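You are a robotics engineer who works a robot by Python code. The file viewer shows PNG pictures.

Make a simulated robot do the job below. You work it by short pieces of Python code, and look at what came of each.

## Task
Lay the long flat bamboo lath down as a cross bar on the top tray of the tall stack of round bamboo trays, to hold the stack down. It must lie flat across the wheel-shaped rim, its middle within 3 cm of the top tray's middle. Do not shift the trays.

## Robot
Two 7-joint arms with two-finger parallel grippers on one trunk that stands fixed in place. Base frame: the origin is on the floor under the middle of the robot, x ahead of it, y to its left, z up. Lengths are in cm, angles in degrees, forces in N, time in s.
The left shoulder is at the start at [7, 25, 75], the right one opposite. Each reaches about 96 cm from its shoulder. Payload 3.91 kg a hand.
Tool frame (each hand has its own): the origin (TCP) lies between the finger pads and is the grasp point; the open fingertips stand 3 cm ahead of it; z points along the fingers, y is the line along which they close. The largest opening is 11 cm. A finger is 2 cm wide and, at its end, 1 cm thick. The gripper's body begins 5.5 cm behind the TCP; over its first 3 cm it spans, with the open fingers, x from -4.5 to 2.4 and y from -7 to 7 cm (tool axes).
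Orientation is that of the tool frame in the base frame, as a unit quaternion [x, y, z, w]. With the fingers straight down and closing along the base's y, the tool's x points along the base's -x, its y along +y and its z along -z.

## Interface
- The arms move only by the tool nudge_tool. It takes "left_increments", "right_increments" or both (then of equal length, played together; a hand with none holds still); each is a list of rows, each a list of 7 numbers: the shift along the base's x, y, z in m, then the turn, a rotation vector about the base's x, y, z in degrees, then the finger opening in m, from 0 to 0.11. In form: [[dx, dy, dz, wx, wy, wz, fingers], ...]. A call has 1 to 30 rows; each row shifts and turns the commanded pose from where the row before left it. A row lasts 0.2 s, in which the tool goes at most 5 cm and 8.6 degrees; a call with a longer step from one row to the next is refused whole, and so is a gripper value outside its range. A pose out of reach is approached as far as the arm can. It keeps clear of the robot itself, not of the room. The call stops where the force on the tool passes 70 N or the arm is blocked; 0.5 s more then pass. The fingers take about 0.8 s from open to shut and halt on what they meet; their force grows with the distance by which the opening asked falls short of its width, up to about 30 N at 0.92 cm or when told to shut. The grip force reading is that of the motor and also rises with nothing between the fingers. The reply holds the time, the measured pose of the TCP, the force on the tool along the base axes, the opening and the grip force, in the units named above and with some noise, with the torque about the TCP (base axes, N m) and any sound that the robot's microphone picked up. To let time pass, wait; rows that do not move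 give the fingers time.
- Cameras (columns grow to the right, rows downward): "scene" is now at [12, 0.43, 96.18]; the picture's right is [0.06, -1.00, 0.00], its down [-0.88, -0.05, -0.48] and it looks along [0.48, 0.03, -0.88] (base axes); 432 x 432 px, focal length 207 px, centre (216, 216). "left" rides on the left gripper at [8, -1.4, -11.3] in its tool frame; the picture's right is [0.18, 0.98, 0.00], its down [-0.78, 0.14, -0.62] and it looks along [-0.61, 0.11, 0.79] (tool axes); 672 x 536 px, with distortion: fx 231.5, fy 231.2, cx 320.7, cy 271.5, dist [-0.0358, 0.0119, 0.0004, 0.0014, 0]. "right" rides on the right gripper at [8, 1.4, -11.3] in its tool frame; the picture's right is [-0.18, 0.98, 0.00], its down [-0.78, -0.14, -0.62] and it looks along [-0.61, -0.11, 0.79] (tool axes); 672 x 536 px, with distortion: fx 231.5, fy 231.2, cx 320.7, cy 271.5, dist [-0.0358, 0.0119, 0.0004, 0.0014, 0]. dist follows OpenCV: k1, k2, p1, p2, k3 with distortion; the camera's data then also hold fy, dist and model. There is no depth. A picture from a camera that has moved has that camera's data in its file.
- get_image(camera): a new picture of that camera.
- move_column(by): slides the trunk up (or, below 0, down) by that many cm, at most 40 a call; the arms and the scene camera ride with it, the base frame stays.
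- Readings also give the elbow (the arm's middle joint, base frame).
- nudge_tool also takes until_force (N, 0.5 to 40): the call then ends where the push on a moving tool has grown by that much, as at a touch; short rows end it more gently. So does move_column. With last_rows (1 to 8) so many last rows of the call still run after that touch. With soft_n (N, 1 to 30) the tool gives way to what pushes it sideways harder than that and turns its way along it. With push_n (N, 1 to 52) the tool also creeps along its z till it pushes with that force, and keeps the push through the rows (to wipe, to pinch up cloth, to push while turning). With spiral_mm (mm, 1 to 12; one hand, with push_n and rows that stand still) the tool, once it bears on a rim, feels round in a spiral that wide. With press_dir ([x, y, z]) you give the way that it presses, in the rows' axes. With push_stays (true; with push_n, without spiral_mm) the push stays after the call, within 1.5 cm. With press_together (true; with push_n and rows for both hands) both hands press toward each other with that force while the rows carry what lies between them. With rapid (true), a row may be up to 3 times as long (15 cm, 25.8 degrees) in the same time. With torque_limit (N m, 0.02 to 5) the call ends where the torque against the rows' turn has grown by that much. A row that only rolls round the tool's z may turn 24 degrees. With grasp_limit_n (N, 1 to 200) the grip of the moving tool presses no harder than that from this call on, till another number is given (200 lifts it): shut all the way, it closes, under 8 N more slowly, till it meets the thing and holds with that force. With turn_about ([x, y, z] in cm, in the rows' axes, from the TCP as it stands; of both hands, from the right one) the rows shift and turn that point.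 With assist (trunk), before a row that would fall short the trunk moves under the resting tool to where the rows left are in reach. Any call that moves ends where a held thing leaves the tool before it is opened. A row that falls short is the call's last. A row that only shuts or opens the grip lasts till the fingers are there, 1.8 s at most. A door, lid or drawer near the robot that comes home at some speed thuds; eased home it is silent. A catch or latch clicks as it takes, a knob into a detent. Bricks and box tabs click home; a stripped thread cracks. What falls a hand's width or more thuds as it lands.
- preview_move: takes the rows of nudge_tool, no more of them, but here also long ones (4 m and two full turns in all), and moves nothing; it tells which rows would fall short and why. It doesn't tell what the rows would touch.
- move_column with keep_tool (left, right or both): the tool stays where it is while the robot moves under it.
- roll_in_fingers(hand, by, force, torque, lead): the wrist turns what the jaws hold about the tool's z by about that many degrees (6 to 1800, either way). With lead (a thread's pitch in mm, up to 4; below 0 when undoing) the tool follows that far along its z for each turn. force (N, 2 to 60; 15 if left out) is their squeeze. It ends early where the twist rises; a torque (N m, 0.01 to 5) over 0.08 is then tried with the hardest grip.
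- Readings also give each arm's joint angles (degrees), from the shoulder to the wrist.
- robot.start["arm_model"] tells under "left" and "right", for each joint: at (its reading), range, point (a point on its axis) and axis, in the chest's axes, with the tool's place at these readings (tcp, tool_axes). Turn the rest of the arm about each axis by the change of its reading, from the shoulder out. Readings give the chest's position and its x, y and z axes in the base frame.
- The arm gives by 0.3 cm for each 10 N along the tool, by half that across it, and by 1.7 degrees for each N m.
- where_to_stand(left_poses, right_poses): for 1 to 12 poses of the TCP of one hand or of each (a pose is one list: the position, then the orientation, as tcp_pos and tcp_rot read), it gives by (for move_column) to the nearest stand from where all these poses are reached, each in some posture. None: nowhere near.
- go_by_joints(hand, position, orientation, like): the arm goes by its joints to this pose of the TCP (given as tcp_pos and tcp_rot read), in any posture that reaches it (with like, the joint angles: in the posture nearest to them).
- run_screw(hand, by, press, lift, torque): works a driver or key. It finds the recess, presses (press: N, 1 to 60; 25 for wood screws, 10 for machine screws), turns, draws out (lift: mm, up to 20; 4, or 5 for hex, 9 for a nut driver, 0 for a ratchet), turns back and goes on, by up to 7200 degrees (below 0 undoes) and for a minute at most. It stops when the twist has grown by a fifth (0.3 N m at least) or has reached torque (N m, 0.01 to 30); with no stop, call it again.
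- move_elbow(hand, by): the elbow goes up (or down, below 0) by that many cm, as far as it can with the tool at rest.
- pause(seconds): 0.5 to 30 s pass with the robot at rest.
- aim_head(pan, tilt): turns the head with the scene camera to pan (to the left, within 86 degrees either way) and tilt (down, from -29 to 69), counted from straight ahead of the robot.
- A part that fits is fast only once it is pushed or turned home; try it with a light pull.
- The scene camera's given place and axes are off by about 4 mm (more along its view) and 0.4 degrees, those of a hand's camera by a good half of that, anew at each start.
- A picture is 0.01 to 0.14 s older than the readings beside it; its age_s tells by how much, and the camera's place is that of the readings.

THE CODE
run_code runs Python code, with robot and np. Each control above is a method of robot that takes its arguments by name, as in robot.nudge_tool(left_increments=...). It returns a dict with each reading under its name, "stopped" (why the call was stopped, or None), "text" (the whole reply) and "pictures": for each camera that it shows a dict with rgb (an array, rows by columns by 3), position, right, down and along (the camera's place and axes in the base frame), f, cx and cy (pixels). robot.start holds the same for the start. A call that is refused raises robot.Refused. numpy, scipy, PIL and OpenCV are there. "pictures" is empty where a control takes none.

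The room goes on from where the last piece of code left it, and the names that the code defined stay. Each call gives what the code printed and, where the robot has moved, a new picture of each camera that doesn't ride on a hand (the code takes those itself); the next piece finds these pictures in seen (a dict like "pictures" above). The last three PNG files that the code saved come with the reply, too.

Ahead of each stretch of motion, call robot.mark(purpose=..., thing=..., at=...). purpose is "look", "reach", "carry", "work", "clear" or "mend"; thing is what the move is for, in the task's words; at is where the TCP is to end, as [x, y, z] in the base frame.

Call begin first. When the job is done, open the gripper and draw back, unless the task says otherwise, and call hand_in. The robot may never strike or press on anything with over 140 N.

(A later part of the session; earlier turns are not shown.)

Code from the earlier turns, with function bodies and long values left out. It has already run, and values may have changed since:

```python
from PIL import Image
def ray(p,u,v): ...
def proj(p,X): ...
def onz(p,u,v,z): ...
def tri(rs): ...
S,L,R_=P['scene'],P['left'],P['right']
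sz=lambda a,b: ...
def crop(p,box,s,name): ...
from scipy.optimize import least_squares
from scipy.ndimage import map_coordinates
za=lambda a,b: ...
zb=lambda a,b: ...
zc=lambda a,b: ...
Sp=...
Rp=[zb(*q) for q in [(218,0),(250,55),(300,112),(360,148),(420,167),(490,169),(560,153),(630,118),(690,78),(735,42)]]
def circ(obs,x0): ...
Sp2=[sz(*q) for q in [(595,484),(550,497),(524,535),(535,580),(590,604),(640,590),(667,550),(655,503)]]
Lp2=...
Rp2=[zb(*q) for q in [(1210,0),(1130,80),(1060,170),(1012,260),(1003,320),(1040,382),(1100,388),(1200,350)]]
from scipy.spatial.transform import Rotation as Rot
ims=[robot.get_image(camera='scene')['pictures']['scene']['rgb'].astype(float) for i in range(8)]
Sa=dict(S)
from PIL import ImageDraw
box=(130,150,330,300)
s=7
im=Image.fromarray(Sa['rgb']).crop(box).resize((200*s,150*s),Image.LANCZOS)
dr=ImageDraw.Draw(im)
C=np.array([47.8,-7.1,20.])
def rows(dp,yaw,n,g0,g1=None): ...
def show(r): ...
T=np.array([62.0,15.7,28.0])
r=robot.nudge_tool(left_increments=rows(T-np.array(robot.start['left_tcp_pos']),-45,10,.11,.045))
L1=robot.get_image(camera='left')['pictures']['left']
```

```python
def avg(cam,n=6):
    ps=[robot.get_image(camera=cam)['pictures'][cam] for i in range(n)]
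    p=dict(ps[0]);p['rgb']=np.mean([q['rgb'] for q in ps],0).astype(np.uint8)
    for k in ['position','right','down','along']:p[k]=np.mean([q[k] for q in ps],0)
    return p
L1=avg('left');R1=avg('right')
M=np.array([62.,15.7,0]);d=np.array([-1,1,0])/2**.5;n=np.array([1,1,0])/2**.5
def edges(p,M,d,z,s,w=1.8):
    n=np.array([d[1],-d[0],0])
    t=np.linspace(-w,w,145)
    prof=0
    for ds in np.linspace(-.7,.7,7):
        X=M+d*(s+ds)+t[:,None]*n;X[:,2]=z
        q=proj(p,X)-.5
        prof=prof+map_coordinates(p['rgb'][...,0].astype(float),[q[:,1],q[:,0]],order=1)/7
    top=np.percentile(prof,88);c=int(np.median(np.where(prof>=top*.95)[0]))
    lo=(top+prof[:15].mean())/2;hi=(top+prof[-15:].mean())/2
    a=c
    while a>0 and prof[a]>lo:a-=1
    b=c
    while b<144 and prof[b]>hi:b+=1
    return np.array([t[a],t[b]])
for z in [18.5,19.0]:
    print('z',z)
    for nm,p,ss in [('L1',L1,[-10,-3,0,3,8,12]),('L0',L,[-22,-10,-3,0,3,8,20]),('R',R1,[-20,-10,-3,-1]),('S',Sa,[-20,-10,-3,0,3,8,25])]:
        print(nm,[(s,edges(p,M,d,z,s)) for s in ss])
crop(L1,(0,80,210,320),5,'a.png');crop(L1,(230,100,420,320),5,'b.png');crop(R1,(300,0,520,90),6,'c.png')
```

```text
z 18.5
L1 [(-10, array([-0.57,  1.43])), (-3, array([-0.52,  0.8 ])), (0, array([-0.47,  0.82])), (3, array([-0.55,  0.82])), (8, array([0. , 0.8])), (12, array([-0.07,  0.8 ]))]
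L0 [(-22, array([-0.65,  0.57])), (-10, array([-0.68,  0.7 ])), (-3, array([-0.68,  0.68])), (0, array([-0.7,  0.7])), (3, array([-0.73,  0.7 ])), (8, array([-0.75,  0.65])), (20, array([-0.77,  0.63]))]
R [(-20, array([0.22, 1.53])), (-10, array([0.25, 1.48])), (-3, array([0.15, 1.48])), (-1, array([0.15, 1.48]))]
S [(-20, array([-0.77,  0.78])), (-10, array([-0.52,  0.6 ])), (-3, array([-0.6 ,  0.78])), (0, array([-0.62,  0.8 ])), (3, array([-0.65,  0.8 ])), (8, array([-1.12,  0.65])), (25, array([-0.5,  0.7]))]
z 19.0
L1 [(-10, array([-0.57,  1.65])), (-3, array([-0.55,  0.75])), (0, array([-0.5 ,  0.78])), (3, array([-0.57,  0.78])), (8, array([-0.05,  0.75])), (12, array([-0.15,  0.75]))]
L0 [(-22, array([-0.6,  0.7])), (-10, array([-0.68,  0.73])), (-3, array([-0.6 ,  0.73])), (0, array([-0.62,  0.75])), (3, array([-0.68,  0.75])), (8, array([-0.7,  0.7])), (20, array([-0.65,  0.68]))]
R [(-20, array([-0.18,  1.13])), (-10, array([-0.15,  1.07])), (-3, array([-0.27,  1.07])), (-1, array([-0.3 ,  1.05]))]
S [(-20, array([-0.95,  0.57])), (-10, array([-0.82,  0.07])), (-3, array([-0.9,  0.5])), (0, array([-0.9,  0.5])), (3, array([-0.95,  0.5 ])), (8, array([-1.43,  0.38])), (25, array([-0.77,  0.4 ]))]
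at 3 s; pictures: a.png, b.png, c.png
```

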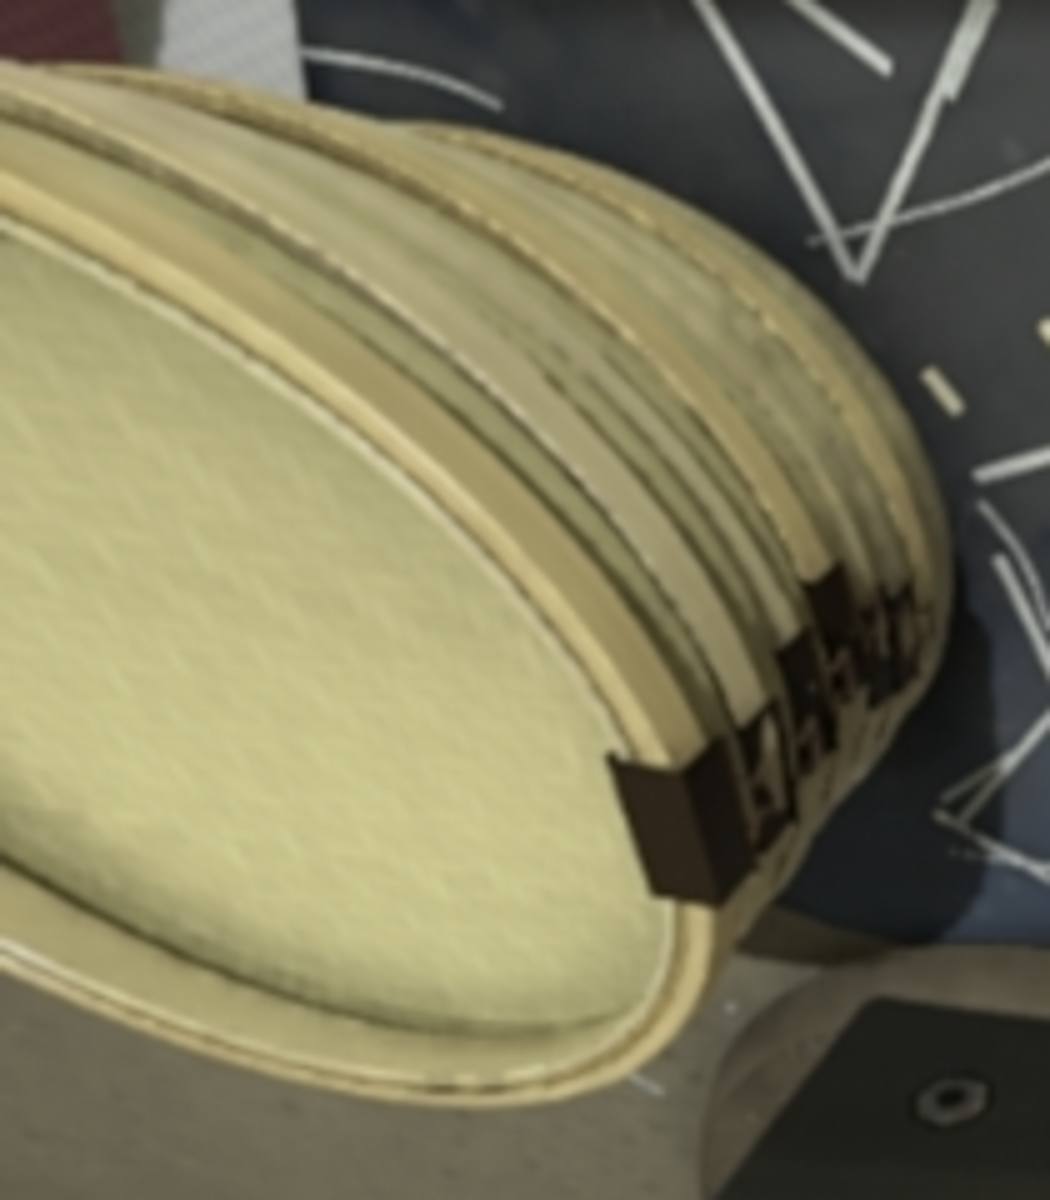

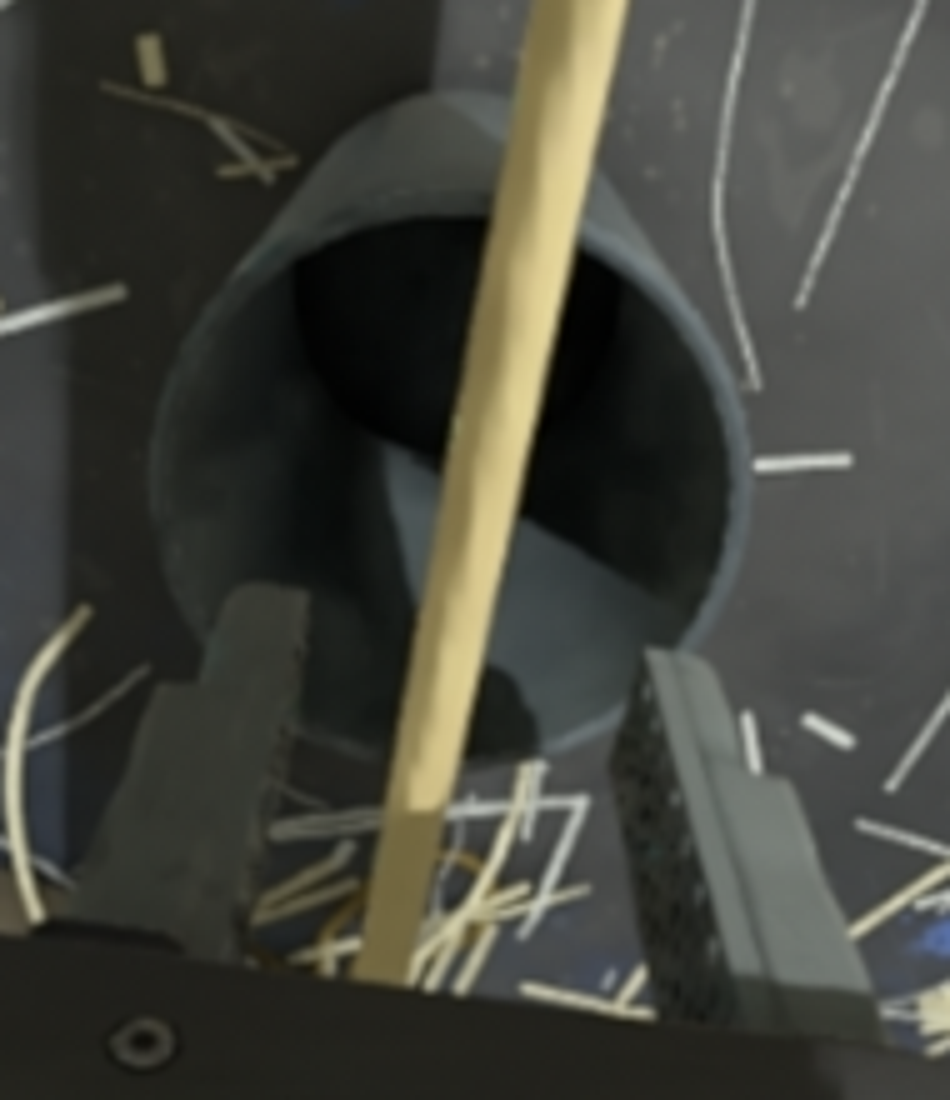

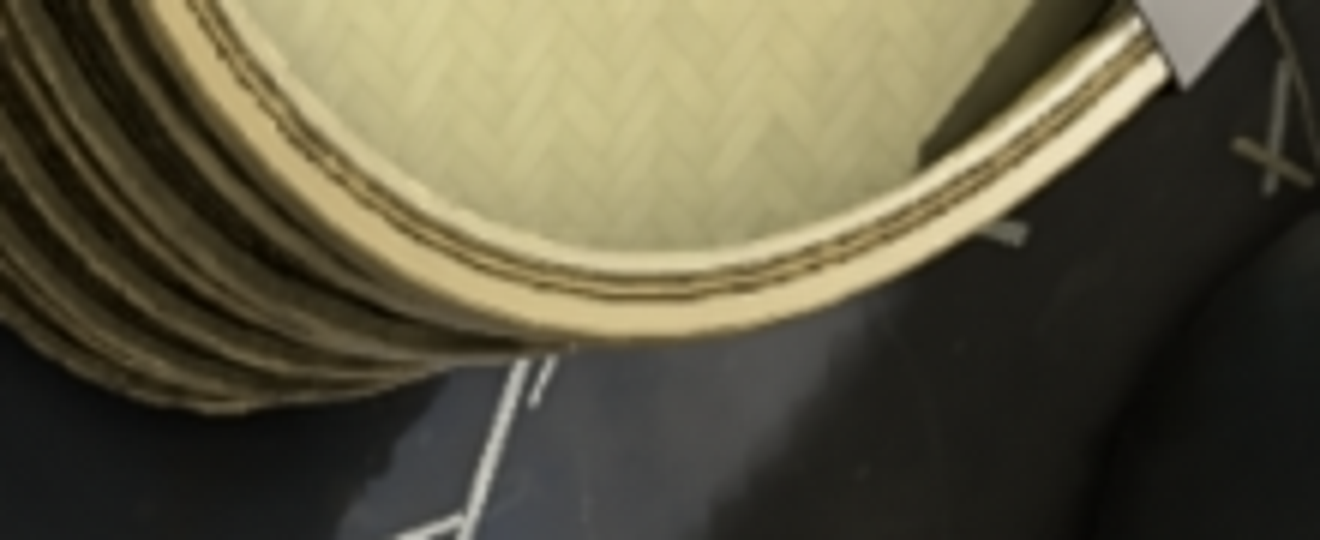

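```python
ya=lambda a,b:(a/5,80+b/5)
yb=lambda a,b:(230+a/5,100+b/5)
yc=lambda a,b:(300+a/6,b/6)
L1p=[yb(*q) for q in [(400,192),(300,228),(220,295),(165,390),(150,490),(180,610),(350,755),(540,760),(700,645),(745,530),(750,430),(705,320),(620,235)]]
print('pipe all',circ([(S,Sp2),(L,Lp2),(R_,Rp2),(L1,L1p)],[60,15,19,5]))
print('pipe LL',circ([(L,Lp2),(L1,L1p)],[60,15,19,5]))
L1in=[ya(*q) for q in [(0,228),(150,305),(300,410),(450,545),(560,665),(610,745),(668,930),(655,990),(600,1045),(500,1072),(400,1068),(250,1032),(120,985),(0,935)]]
R1in=[yc(*q) for q in [(240,0),(300,75),(400,170),(500,225),(620,252),(750,240),(850,208),(950,158),(1050,85),(1125,15)]]
x,f=circ([(L1,L1in),(R1,R1in)],[47,-7,20,9]);print('inner rim',x,f)
fl=[ya(*q) for q in [(0,858),(100,912),(200,962),(300,1000),(400,1022),(500,1030),(580,1022)]]
for z in [17,17.5,18,18.5,19]:
    print(z,np.array([np.linalg.norm(onz(L1,*q,z)[:2]-x[:2]) for q in fl]))
print('binding corner',tri([ray(L1,*ya(715,905)),ray(R1,*yc(1183,90))]))
# fingertip check
Rt=Rot.from_quat(r['left_tcp_rot']);t=np.array(r['left_tcp_pos'])
for zz in [2.5,3,3.5]:
    print(zz,(proj(L1,t+Rt.apply([[1,2.235,zz],[-1,2.235,zz],[1,-2.235,zz]]))-[230,100])*5)
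```

```text
pipe all (array([61.87, 15.35, 18.64,  5.47]), array([-0.45, -0.13, -0.03,  0.1 ,  0.13,  0.13, -0.1 , -0.14,  0.15,
        0.01, -0.09, -0.1 , -0.12, -0.15, -0.23, -0.24, -0.1 ,  0.01,
        0.06, -0.26, -0.25, -0.16,  0.07,  0.17,  0.34,  0.41,  0.29,
       -0.02, -0.01, -0.01,  0.04,  0.08,  0.14,  0.15,  0.15,  0.08,
       -0.01,  0.05,  0.02,  0.02]))
pipe LL (array([61.62, 15.55, 19.39,  5.3 ]), array([ 0.1 , -0.06, -0.15, -0.13, -0.11, -0.03, -0.07, -0.07,  0.03,
        0.1 ,  0.06, -0.06, -0.05, -0.03,  0.02,  0.07,  0.14,  0.15,
        0.14,  0.05, -0.05,  0.01, -0.03, -0.03]))
inner rim [48.06 -7.22 20.6   8.53] [ 0.35  0.24 -0.02 -0.31 -0.34 -0.41 -0.25 -0.13 -0.06 -0.06 -0.1  -0.23
 -0.2   0.03  0.08  0.05  0.09  0.11  0.14  0.15  0.17  0.22  0.24  0.24]
17 [12.75 12.56 12.46 12.17 11.54 10.79 10.07]
17.5 [11.84 11.66 11.59 11.35 10.81 10.18  9.61]
18 [10.92 10.76 10.73 10.55 10.1   9.61  9.18]
18.5 [10.    9.86  9.87  9.75  9.41  9.06  8.8 ]
19 [9.08 8.96 9.01 8.98 8.75 8.56 8.47]
binding corner (array([56.09, -1.8 , 21.08]), [np.float64(0.26384419414680044), np.float64(0.2638441941468137)])
2.5 [[639.61 671.53]
 [601.82 792.26]
 [306.76 617.62]]
3 [[635.06 653.82]
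 [598.48 772.98]
 [310.64 600.79]]
3.5 [[630.72 636.99]
 [595.28 754.57]
 [314.34 584.82]]
at 3 s; pictures: none, as the robot has not moved
```

```python
T=np.array([62.05,15.8,21.35])
robot.mark(purpose='reach',thing='long flat bamboo lath',at=T.tolist())
r=robot.nudge_tool(left_increments=rows(T-np.array(r['left_tcp_pos']),-0.2,7,.045,.032));show(r)
L2=avg('left');R2=avg('right')
crop(L2,(200,100,460,320),5,'a.png');crop(R2,(520,0,672,180),6,'b.png')
```

```text
{'stopped': None, 'time_s': 4.7, 'left_tcp_pos': [62.24, 15.88, 21.42], 'left_tcp_rot': [0.384, 0.923, -0.001, 0.0], 'left_contact_force': [-0.1, 0.6, -0.9], 'left_moment': [0.01, 0.03, 0.03], 'left_grip_width': 3.19, 'left_grasp_force': 0.1, 'left_joint angles': [48.0, 24.0, -72.0, 69.9, 54.4, -76.0, -1.3], 'left_elbow': [34.9, 39.52, 50.69], "left joints allow a turn about the tool's z of": [180.0, -210.0], 'chest position': [0.26, -0.05, 75.12]}
80.0, -210.0]
trunk travel left (down, up): [-18.5, 75.5]
chest position: [0.26, -0.05, 75.12]
chest axes: [[1.0, 0.0, -0.0044], [0.0, 1.0, 0.0001], [0.0044, -0.0001, 1.0]]
head pan, tilt: [3.5, 61.1]
at 5 s; pictures: scene, a.png, b.png
```

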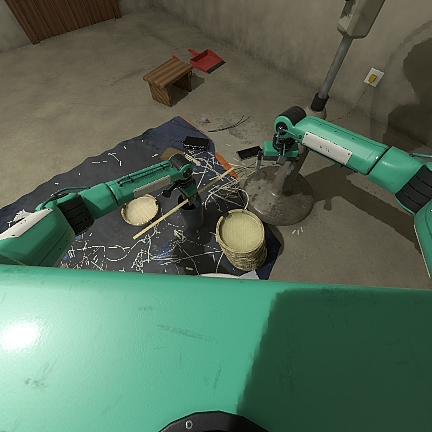

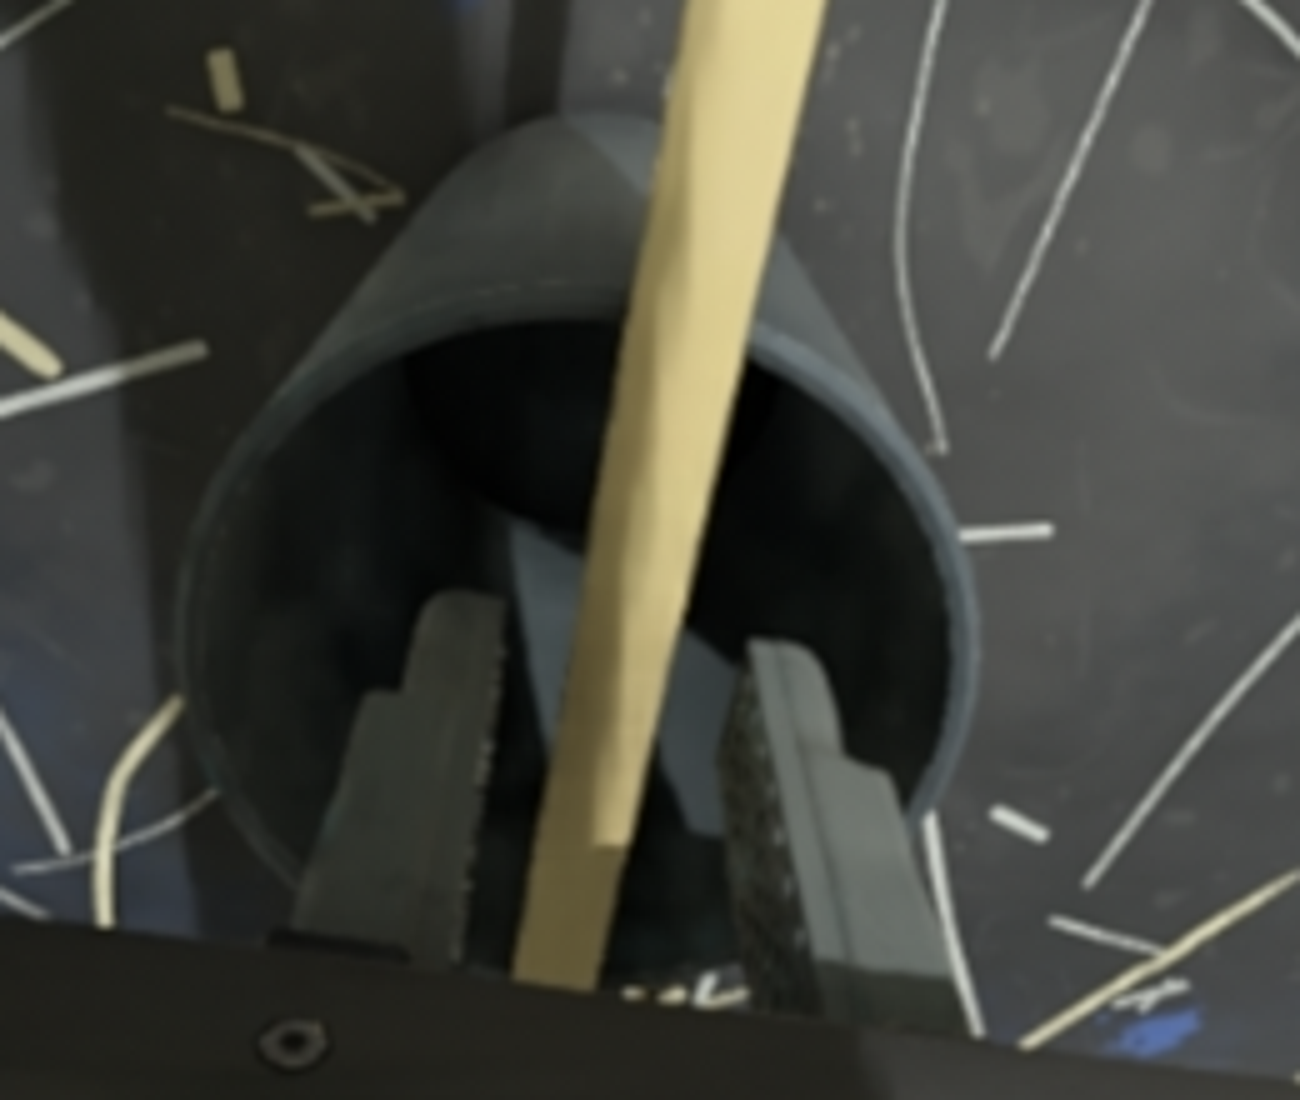

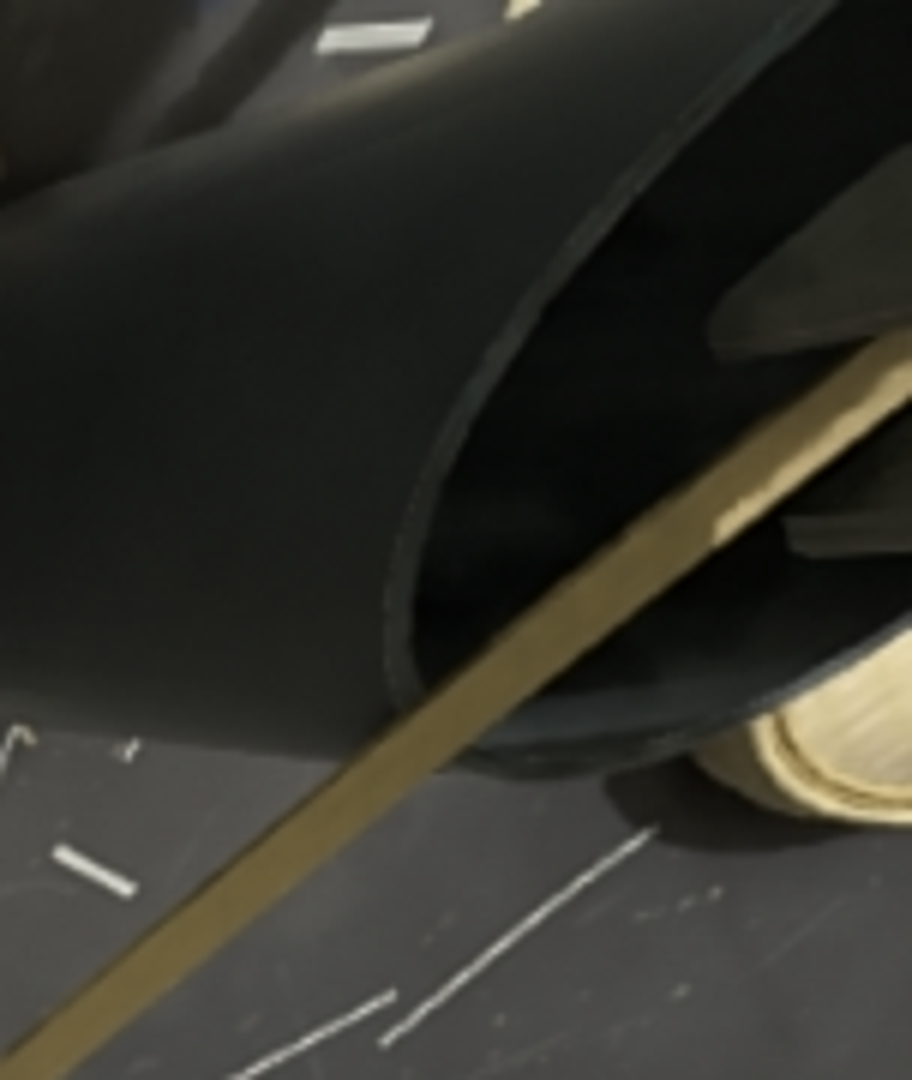

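```python
xa=lambda a,b:(200+a/5,100+b/5)
xb=lambda a,b:(520+a/6,b/6)
L2p=[xa(*q) for q in [(560,281),(470,293),(380,327),(280,400),(205,510),(177,630),(190,740),(250,850),(930,810),(975,700),(975,590),(935,480),(860,385),(780,325)]]
print('pipe LLL',circ([(L,Lp2),(L1,L1p),(L2,L2p)],[60,15,19,5])[0],circ([(L1,L1p),(L2,L2p)],[60,15,19,5])[0])
Rt=Rot.from_quat(r['left_tcp_rot']);t=np.array(r['left_tcp_pos'])
pts=t+Rt.apply([[-.9,1.6,3],[-.9,2.4,3],[-.9,-2.4,3],[-.9,-1.6,3]])
print((proj(R2,pts)-[520,0])*6)
print((proj(L2,t+Rt.apply([[1,1.6,3],[1,-1.6,3]]))-[200,100])*5)
for z in [18.8,19.2,19.6]:
    print(z,'L2',[edges(L2,M,d,z,s,1.4) for s in [-3,2,5,8]],'R',[edges(R2,M,d,z,s,1.5) for s in [-10,-3]])
print('tcp off',(t-M)@n,(t-M)@d)
```

```text
pipe LLL [61.7  15.52 19.07  5.36] [62.2  15.16 17.84  5.77]
[[818.36 488.24]
 [832.36 523.74]
 [744.52 295.38]
 [759.81 336.18]]
[[744.27 665.61]
 [511.52 628.38]]
18.8 L2 [array([-0.51,  0.86]), array([-0.06,  0.86]), array([-0.39,  0.84]), array([-0.45,  0.84])] R [array([0.  , 1.21]), array([-0.25,  1.21])]
19.2 L2 [array([-0.54,  0.8 ]), array([-0.08,  0.8 ]), array([-0.43,  0.78]), array([-0.47,  0.76])] R [array([-0.4,  0.9]), array([-0.56,  0.88])]
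19.6 L2 [array([-0.56,  0.74]), array([-0.1 ,  0.74]), array([-0.45,  0.72]), array([-0.51,  0.7 ])] R [array([-0.73,  0.52]), array([-0.88,  0.54])]
tcp off 0.2969848480983524 -0.04242640687119321
at 5 s; pictures: none, as the robot has not moved
```

```python
T=t-0.15*n
robot.mark(purpose='reach',thing='long flat bamboo lath',at=T.tolist())
r=robot.nudge_tool(left_increments=rows(-0.15*n,0,1,.02)+[[0,0,0,0,0,0,0.0]]*2,grasp_limit_n=15);show(r)
L3=avg('left');R3=avg('right')
crop(L3,(200,100,460,320),4,'a.png');crop(R3,(520,0,672,180),5,'b.png')
```

```text
{'stopped': None, 'time_s': 6.2, 'left_tcp_pos': [62.06, 15.67, 21.27], 'left_tcp_rot': [0.386, 0.922, -0.002, 0.0], 'left_contact_force': [-0.1, -0.4, 0.0], 'left_mean force': [-0.21, -0.18, 0.0], 'left_moment': [0.02, 0.01, 0.01], 'left_grip_width': 1.24, 'left_grasp_force': 14.0, 'left_joint angles': [47.9, 23.9, -72.0, 70.0, 54.4, -76.1, -1.2], 'left_elbow': [34.9, 39.52, 50.69], "left joints allow a turn about the tool's z of": [180.0, -210.0], 'chest position': [0.26, -0.05, 75.12]}
80.0, -210.0]
trunk travel left (down, up): [-18.5, 75.5]
chest position: [0.26, -0.05, 75.12]
chest axes: [[1.0, 0.0, -0.0044], [0.0, 1.0, 0.0001], [0.0044, -0.0001, 1.0]]
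head pan, tilt: [3.5, 61.1]
at 6 s; pictures: scene, a.png, b.png
```

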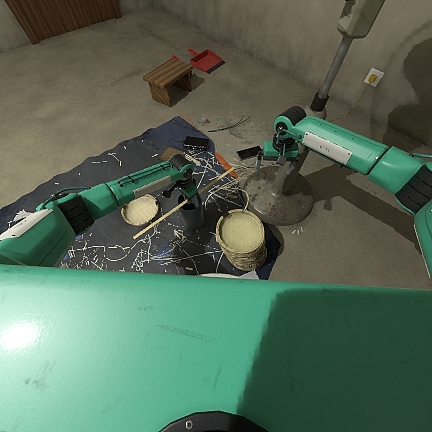

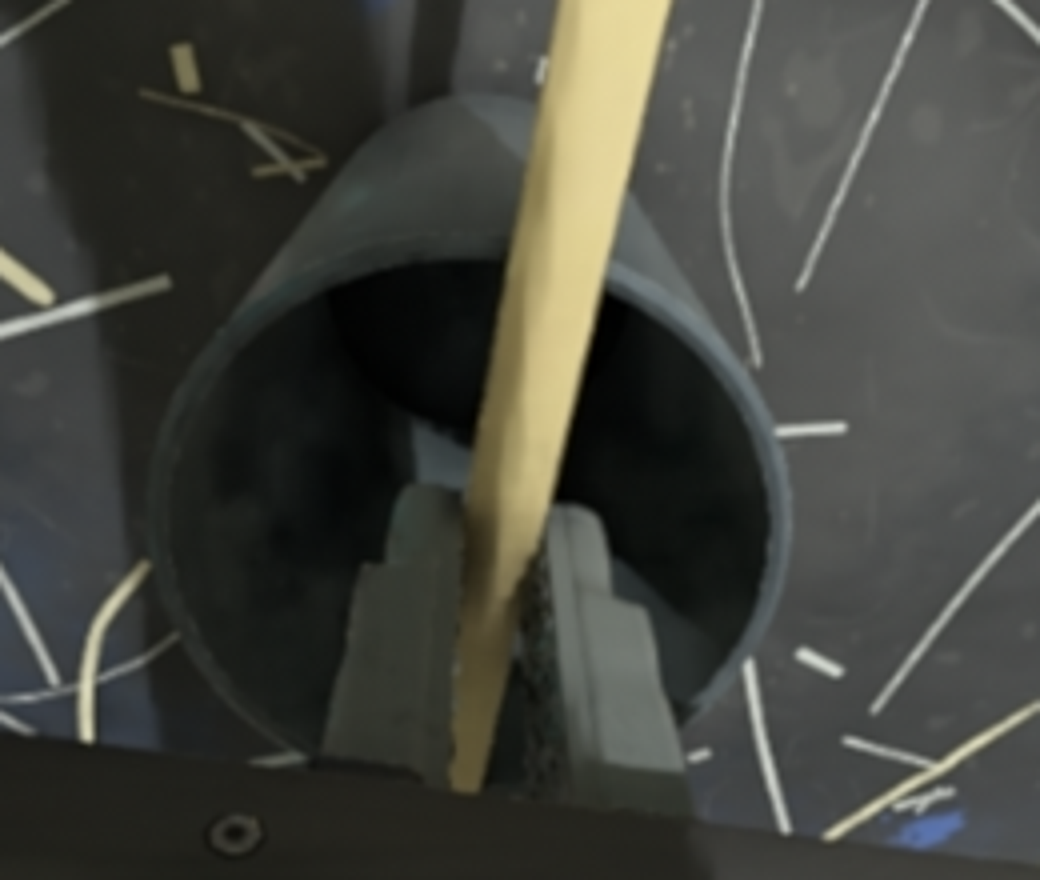

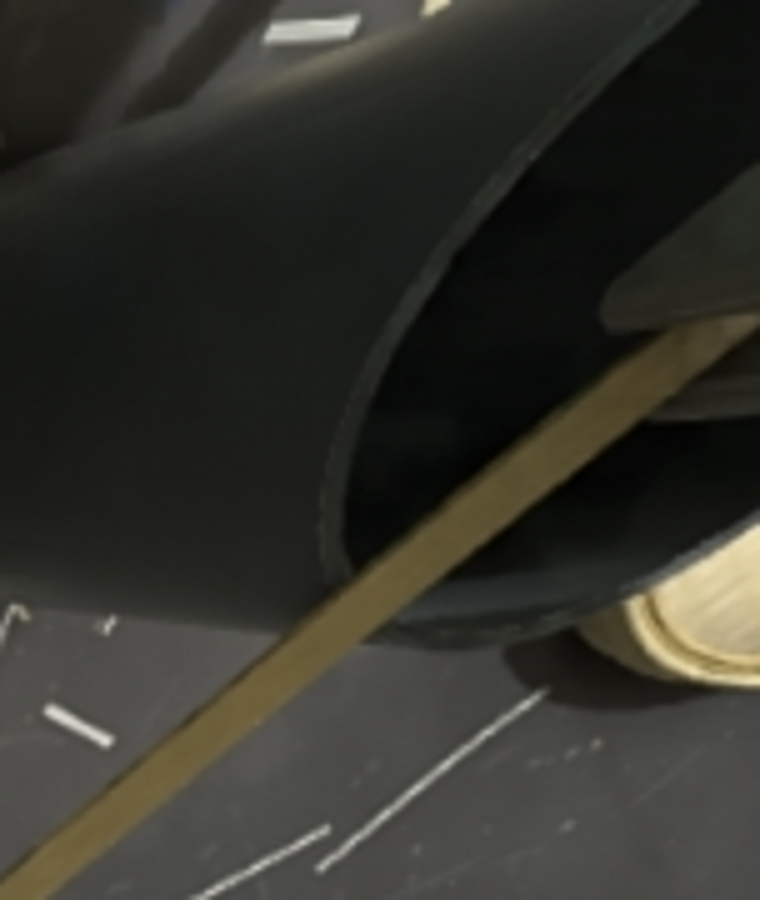

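```python
t0=np.array(r['left_tcp_pos']);T=np.array([48.0,-7.15,26.8])
N=18;u=np.linspace(0,1,N+1);ss=lambda x:(lambda y:y*y*(3-2*y))(np.clip(x,0,1))
sh=ss((u-.17)/.83);sv=ss(u/.36)
rw=[[*((T-t0)[:2]/100*(sh[i+1]-sh[i])).tolist(),float((T-t0)[2]/100*(sv[i+1]-sv[i])),0,0,float(-15*(sh[i+1]-sh[i])),0.0] for i in range(N)]
robot.mark(purpose='carry',thing='long flat bamboo lath',at=T.tolist())
r=robot.nudge_tool(left_increments=rw);show(r)
L4=avg('left');R4=avg('right');S4=avg('scene')
crop(L4,(0,0,672,400),2,'a.png');crop(R4,(100,0,672,250),2,'b.png');crop(S4,(130,150,330,300),6,'c.png')
```

```text
{'stopped': None, 'time_s': 10.1, 'left_tcp_pos': [47.96, -7.12, 26.83], 'left_tcp_rot': [0.502, 0.865, 0.001, -0.002], 'left_contact_force': [-0.8, -0.2, 0.8], 'left_moment': [-0.01, 0.0, -0.03], 'left_grip_width': 1.24, 'left_grasp_force': 13.9, 'left_joint angles': [46.9, 7.2, -79.9, 85.2, 47.1, -89.4, 14.2], 'left_elbow': [36.51, 28.07, 47.73], "left joints allow a turn about the tool's z of": [200.0, -180.0], 'chest position': [0.35, -0.03, 74.95]}
00.0, -180.0]
trunk travel left (down, up): [-18.5, 75.5]
chest position: [0.35, -0.03, 74.95]
chest axes: [[1.0, 0.0, -0.0042], [0.0, 1.0, 0.0009], [0.0042, -0.0009, 1.0]]
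head pan, tilt: [3.5, 61.1]
at 10 s; pictures: scene, a.png, b.png, c.png
```

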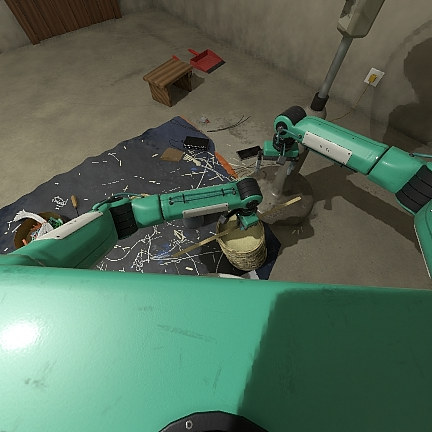

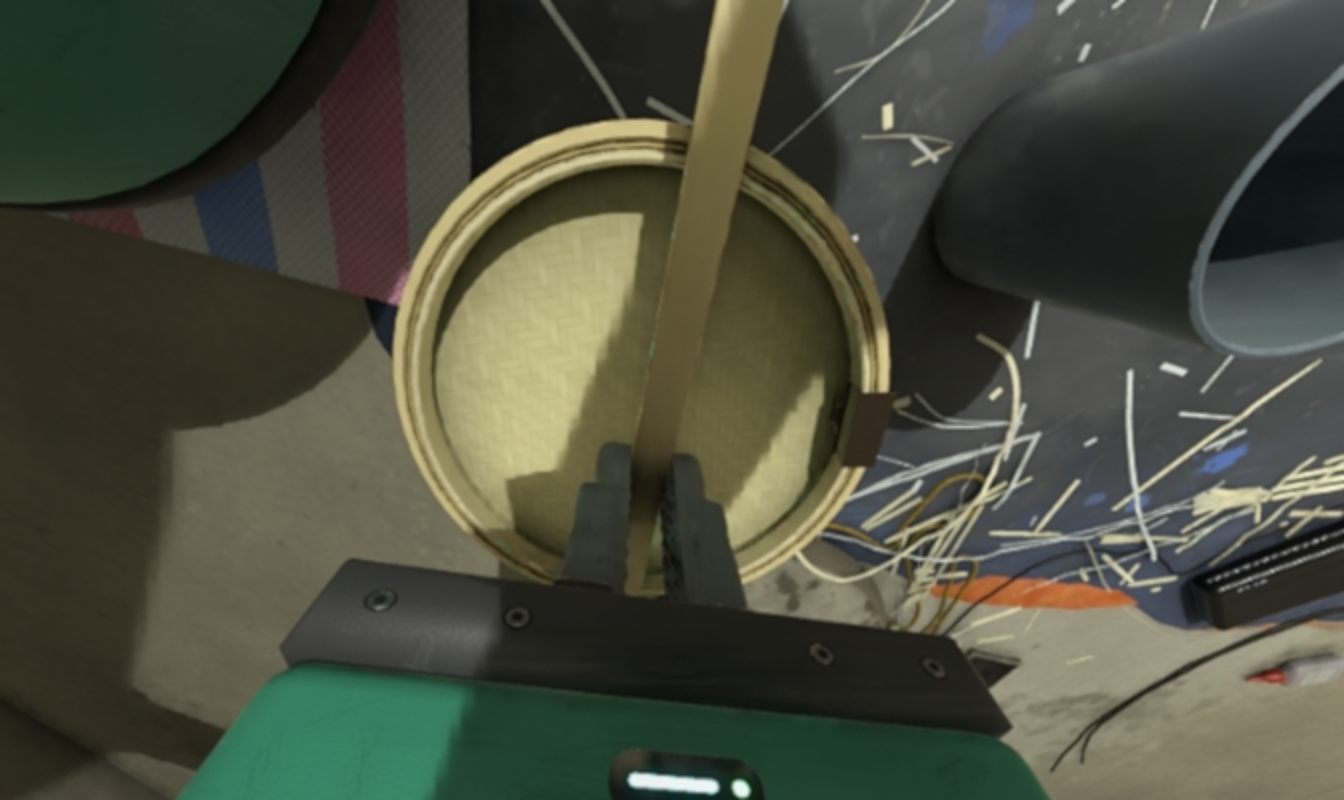

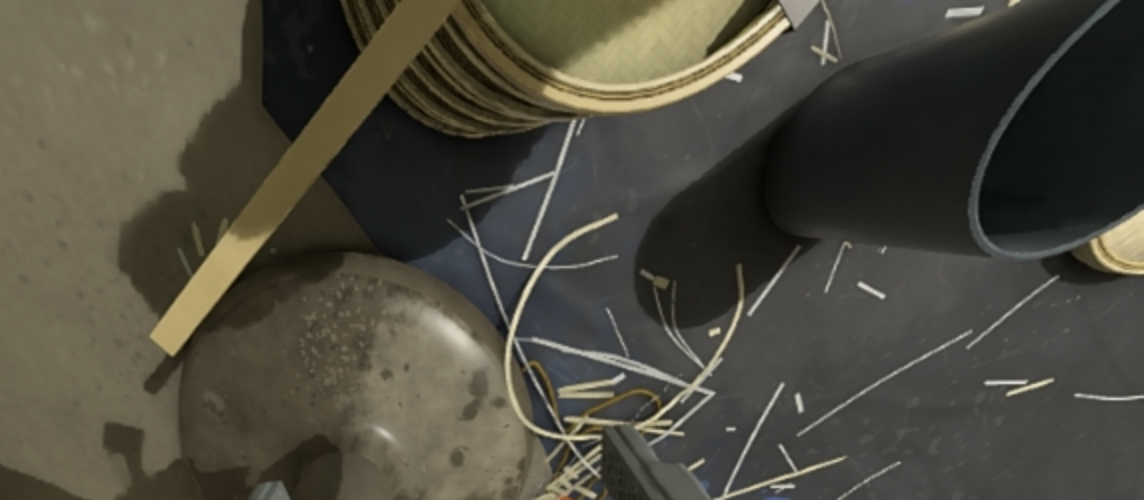

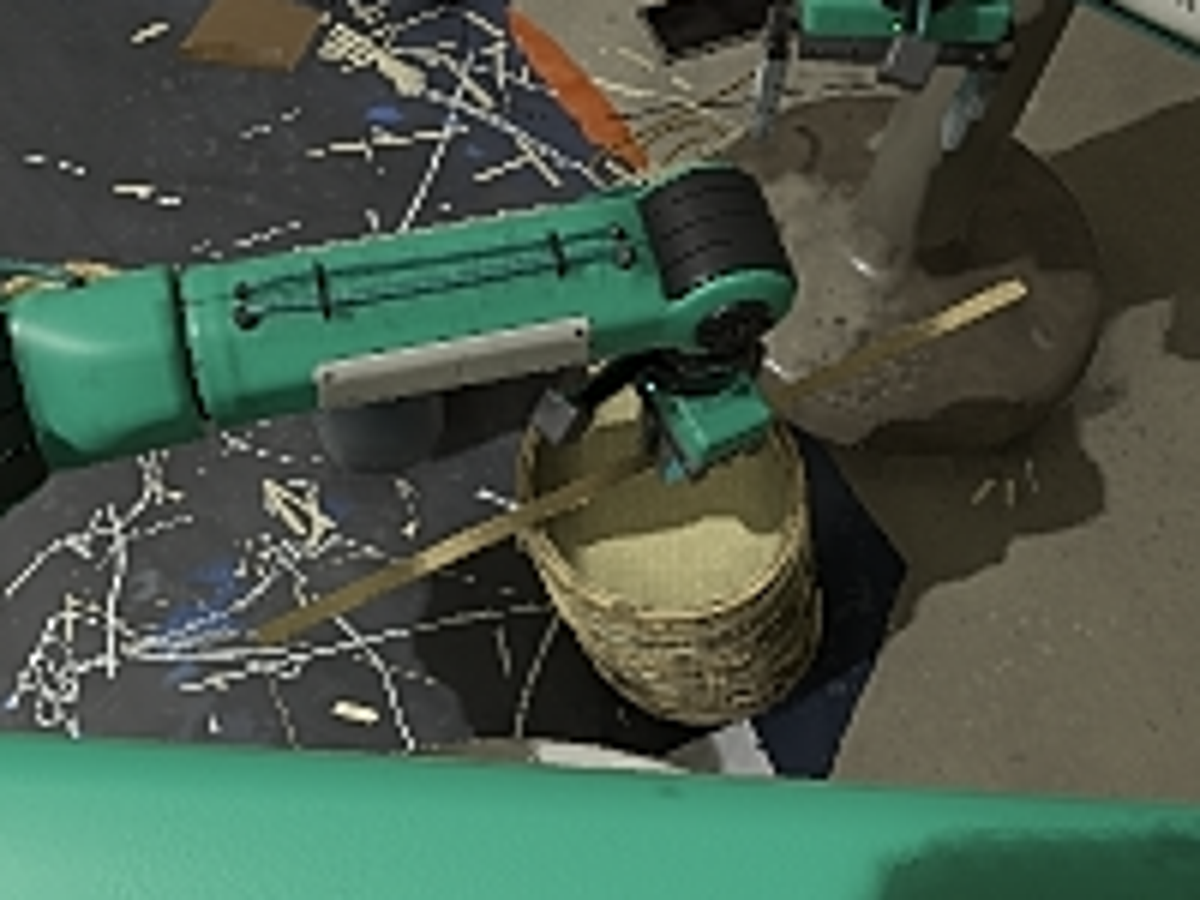

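```python
h=lambda a,b:(a/2,b/2)
L4o=[h(*q) for q in [(630,118),(560,127),(495,163),(440,218),(405,290),(393,360),(402,430),(435,497),(485,548),(545,582),(775,570),(830,520),(890,360),(877,290),(840,218),(780,161)]]
L1o=[ya(*q) for q in [(0,965),(130,1020),(270,1072),(400,1102),(500,1107),(600,1085),(680,1020)]]
for nm,o in [('L4 L1',[(L4,L4o),(L1,L1o)]),('L4 R',[(L4,L4o),(R_,Rp)]),('L4 S',[(L4,L4o),(S,Sp)]),('all',[(L4,L4o),(L1,L1o),(R_,Rp),(S,Sp)])]:
    x,f=circ(o,[48,-7,20,10]);print(nm,x,f.std())
sc=lambda a,b:(130+a/6,150+b/6)
e1=tri([ray(S4,*sc(1025,287)),ray(R4,100+161/2,346/2)]);print(e1)
for z in [24.3,24.8]:
    a,b=onz(S4,*sc(1025,287),z),onz(S4,*sc(260,636),z);print(a,b,(a+b)/2,np.linalg.norm(a-b))
print(onz(R4,100+161/2,346/2,24.85))
```

```text
L4 L1 [47.75 -7.1  20.71  9.65] 0.11232035732635477
L4 R [47.88 -7.19 20.42  9.84] 0.08871990895802062
L4 S [47.7  -7.18 20.26  9.84] 0.15061185758448187
all [47.73 -7.19 20.42  9.85] 0.181790623626532
(array([ 62.69, -32.38,  23.24]), [np.float64(0.006247679169774269), np.float64(0.006247679169792578)])
[ 61.96 -31.91  24.3 ] [34.01 17.05 24.3 ] [47.99 -7.43 24.3 ] 56.37242732757014
[ 61.61 -31.69  24.8 ] [33.86 16.93 24.8 ] [47.73 -7.38 24.8 ] 55.97991634492448
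[ 62.45 -31.37  24.85]
at 10 s; pictures: none, as the robot has not moved
```

```python
t0=np.array(r['left_tcp_pos'])
robot.mark(purpose='carry',thing='long flat bamboo lath',at=[47.8,-7.1,22.7])
rw=rows(np.array([47.8,-7.1,23.35])-t0,0,9,0.0)+[[0,0,-.001,0,0,0,0.0]]*11
r=robot.nudge_tool(left_increments=rw,until_force=2.0);show(r)
L5=avg('left');R5=avg('right');S5=avg('scene')
print(np.mean([robot.get_image(camera='scene')['left_contact_force'] for i in range(8)],0))
crop(L5,(0,0,672,400),2,'a.png');crop(R5,(100,0,672,250),2,'b.png');crop(S5,(130,150,330,300),6,'c.png')
```

```text
{'stopped': "stopped in row 13 (left hand): the force on the tool changed by as much as was asked; the commanded pose now lies on the row's line, as far along as the tool got", 'time_s': 13.3, 'left_tcp_pos': [47.7, -7.24, 23.29], 'left_tcp_rot': [0.502, 0.865, 0.0, -0.002], 'left_contact_force': [-0.1, -0.3, 0.1], 'left_moment': [0.0, -0.01, 0.01], 'left_grip_width': 1.24, 'left_grasp_force': 14.4, 'left_joint angles': [45.4, 6.5, -81.9, 81.2, 45.9, -85.2, 13.2], 'left_elbow': [35.86, 27.43, 46.69], "left joints allow a turn about the tool's z of": [200.0, -180.0], 'chest position': [0.35, -0.03, 74.92]}
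ead pan, tilt: [3.5, 61.1]
heard: snap
stopped in row 13 (left hand): the force on the tool changed by as much as was asked; the commanded pose now lies on the row's line, as far along as the tool got
Traceback (most recent call last):
  File "code13", line 7, in <module>
    print(np.mean([robot.get_image(camera='scene')['left_contact_force'] for i in range(8)],0))
                   ~~~~~~~~~~~~~~~~~~~~~~~~~~~~~~~^^^^^^^^^^^^^^^^^^^^^^
KeyError: 'left_contact_force'
at 13 s; pictures: scene
```

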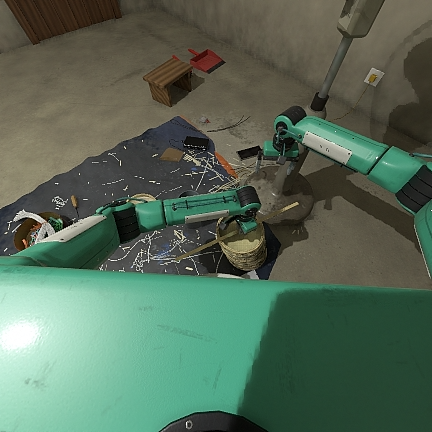

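```python
print(r['text'])
crop(L5,(0,0,672,400),2,'a.png');crop(R5,(100,0,672,250),2,'b.png');crop(S5,(130,150,330,300),6,'c.png')
```

```text
time_s: 13.3
left_tcp_pos: [47.7, -7.24, 23.29]
left_tcp_rot: [0.502, 0.865, 0.0, -0.002]
left_contact_force: [-0.1, -0.3, 0.1]
left_moment: [0.0, -0.01, 0.01]
left_grip_width: 1.24
left_grasp_force: 14.4
left_joint angles: [45.4, 6.5, -81.9, 81.2, 45.9, -85.2, 13.2]
left_elbow: [35.86, 27.43, 46.69]
right_tcp_pos: [66.81, -18.29, 37.16]
right_tcp_rot: [0.0, 1.0, -0.001, 0.0]
right_contact_force: [-0.1, 0.2, -0.2]
right_moment: [-0.01, -0.03, 0.01]
right_grip_width: 11.02
right_grasp_force: 0.1
right_joint angles: [66.4, 30.1, -79.5, 77.0, -109.5, 83.8, -133.9]
right_elbow: [39.74, -43.3, 61.34]
left joints allow a turn about the tool's z of: [200.0, -180.0]
trunk travel left (down, up): [-18.5, 75.5]
chest position: [0.35, -0.03, 74.92]
chest axes: [[1.0, 0.0, -0.0041], [0.0, 1.0, 0.0009], [0.0041, -0.0009, 1.0]]
head pan, tilt: [3.5, 61.1]
heard: snap
stopped in row 13 (left hand): the force on the tool changed by as much as was asked; the commanded pose now lies on the row's line, as far along as the tool got
at 13 s; pictures: a.png, b.png, c.png
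```

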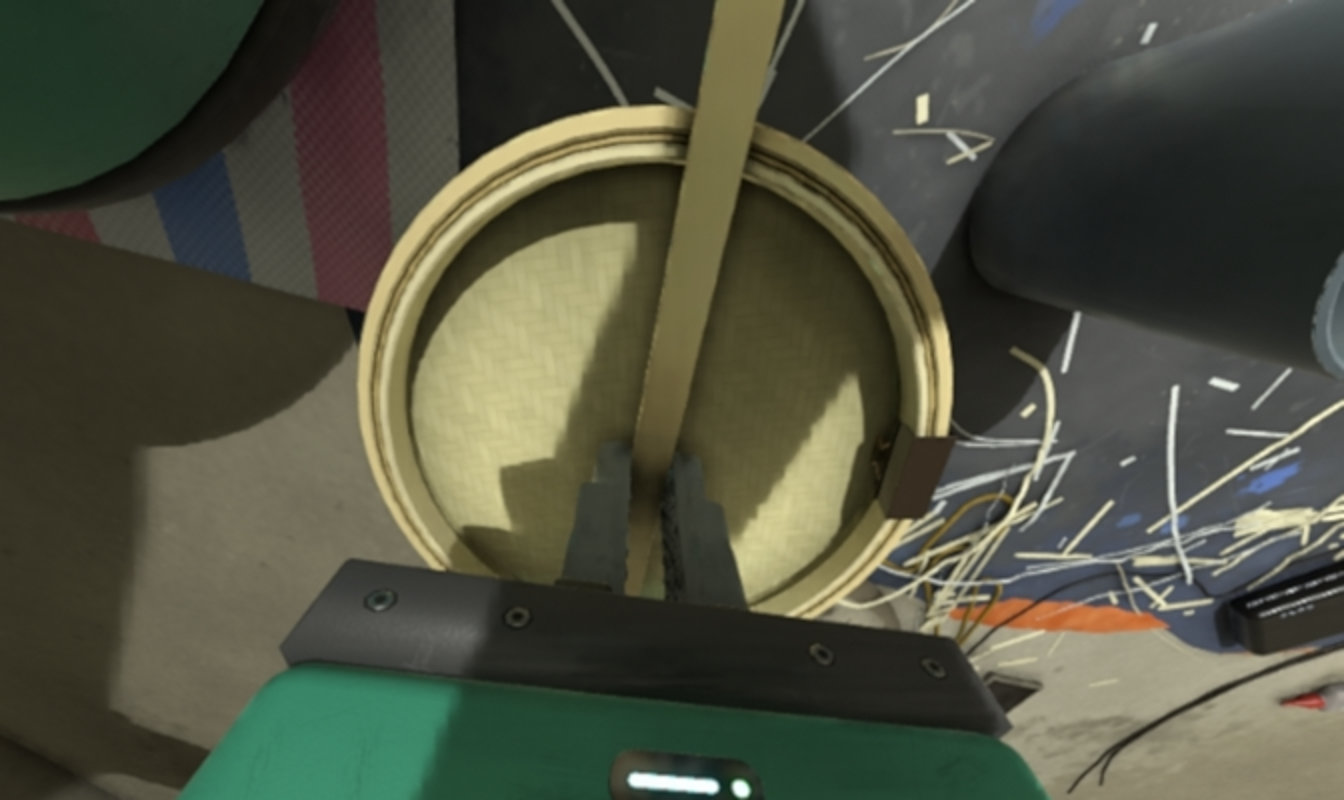

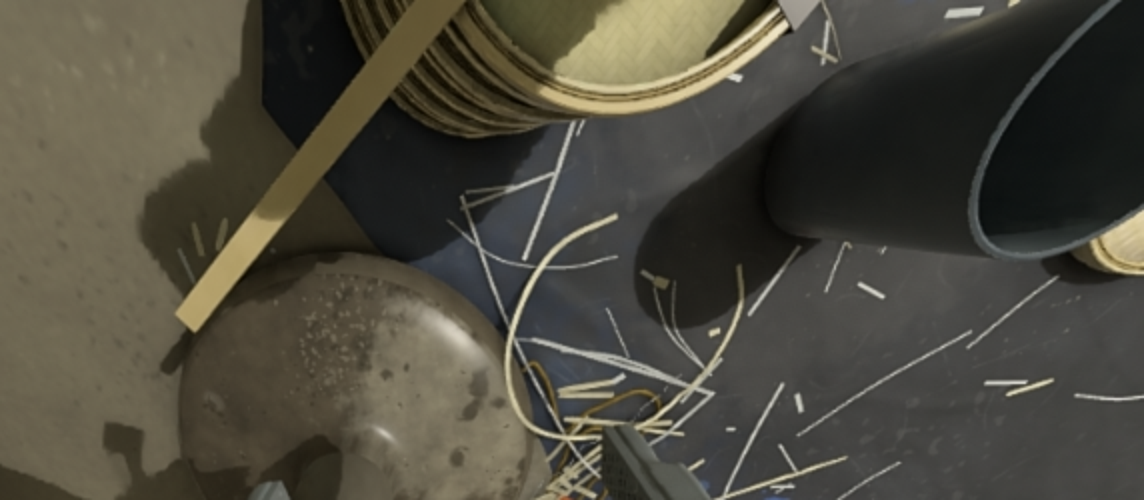

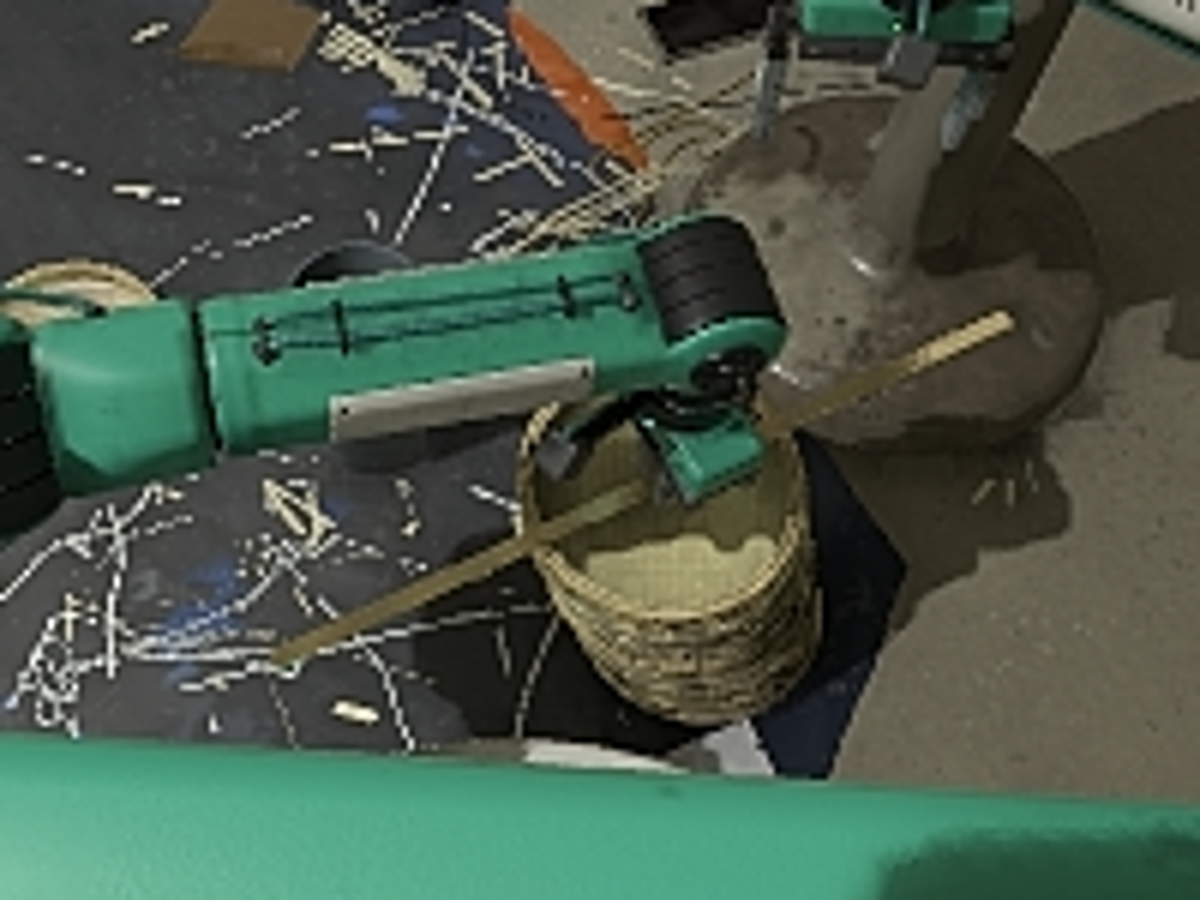

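```python
L5o=[h(*q) for q in [(640,105),(560,118),(490,153),(425,212),(378,290),(359,370),(364,450),(390,515),(425,563),(820,613),(875,570),(953,400),(945,315),(910,240),(860,180),(790,133)]]
print('L4 L5',circ([(L4,L4o),(L5,L5o)],[48,-7,20,10])[0],circ([(L4,L4o),(L5,L5o),(L1,L1o)],[48,-7,20,10])[0],circ([(L5,L5o),(R_,Rp)],[48,-7,20,10])[0])
L4p=[h(*q) for q in [(1340,62),(1285,117),(1240,172),(1205,230),(1190,285),(1197,328),(1230,352),(1290,355),(1340,342)]]
print('pipe',circ([(L,Lp2),(L1,L1p),(L2,L2p),(L4,L4p)],[60,15,19,5])[0],circ([(L2,L2p),(L4,L4p)],[60,15,19,5])[0])
def rowedges(p,y,x0,x1):
    pr=p['rgb'][y-1:y+2,x0:x1,0].astype(float).mean(0);g=np.diff(pr)
    out=[]
    for sg in(1,-1):
        i=np.argmax(sg*g[2:-2])+2;w=np.clip(sg*g[i-2:i+3],0,None);out.append(x0+1+(w*np.arange(i-2,i+3)).sum()/w.sum())
    return np.array(out)
for nm,p in [('L3',L3),('L4',L4),('L5',L5)]:
    print(nm,[rowedges(p,y,x0,x1) for y,x0,x1 in [(10,348,396),(25,345,391),(110,330,375),(180,318,355)]])
print(tri([ray(S5,*sc(1010,318)),ray(R5,100+185/2,324/2)]))
# far end: shift between the two right-camera views for an assumed height
for z in [23.5,24,24.5,25]:
    print(z,onz(R4,100+161/2,346/2,z),onz(R5,100+185/2,324/2,z-3.54))
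crop(L5,(300,30,420,130),9,'a.png');crop(L5,(270,190,380,310),8,'b.png')
Image.fromarray(np.vstack([R1['rgb'][:90,250:530],R5['rgb'][:90,250:530]])).resize((1400,900),Image.BICUBIC).save('c.png')
```

```text
L4 L5 [47.73 -6.91 21.14  9.42] [47.81 -7.01 20.79  9.6 ] [48.01 -7.09 20.6   9.78]
pipe [61.83 15.4  18.74  5.47] [61.91 15.46 18.67  5.52]
L3 [array([357.42, 389.52]), array([354.04, 385.86]), array([338.09, 364.9 ]), array([324.43, 348.54])]
L4 [array([356.39, 390.14]), array([353.3 , 386.27]), array([337.22, 364.99]), array([327.43, 325.  ])]
L5 [array([356.45, 390.32]), array([353.31, 386.07]), array([337.47, 365.41]), array([324.01, 348.05])]
(array([ 62.35, -32.52,  19.71]), [np.float64(0.0007871853498429873), np.float64(0.0007871853498331958)])
23.5 [ 62.65 -32.21  23.5 ] [ 62.32 -32.39  19.96]
24 [ 62.57 -31.9   24.  ] [ 62.26 -32.11  20.46]
24.5 [ 62.5  -31.59  24.5 ] [ 62.2  -31.84  20.96]
25 [ 62.42 -31.28  25.  ] [ 62.15 -31.56  21.46]
at 13 s; pictures: a.png, b.png, c.png
```

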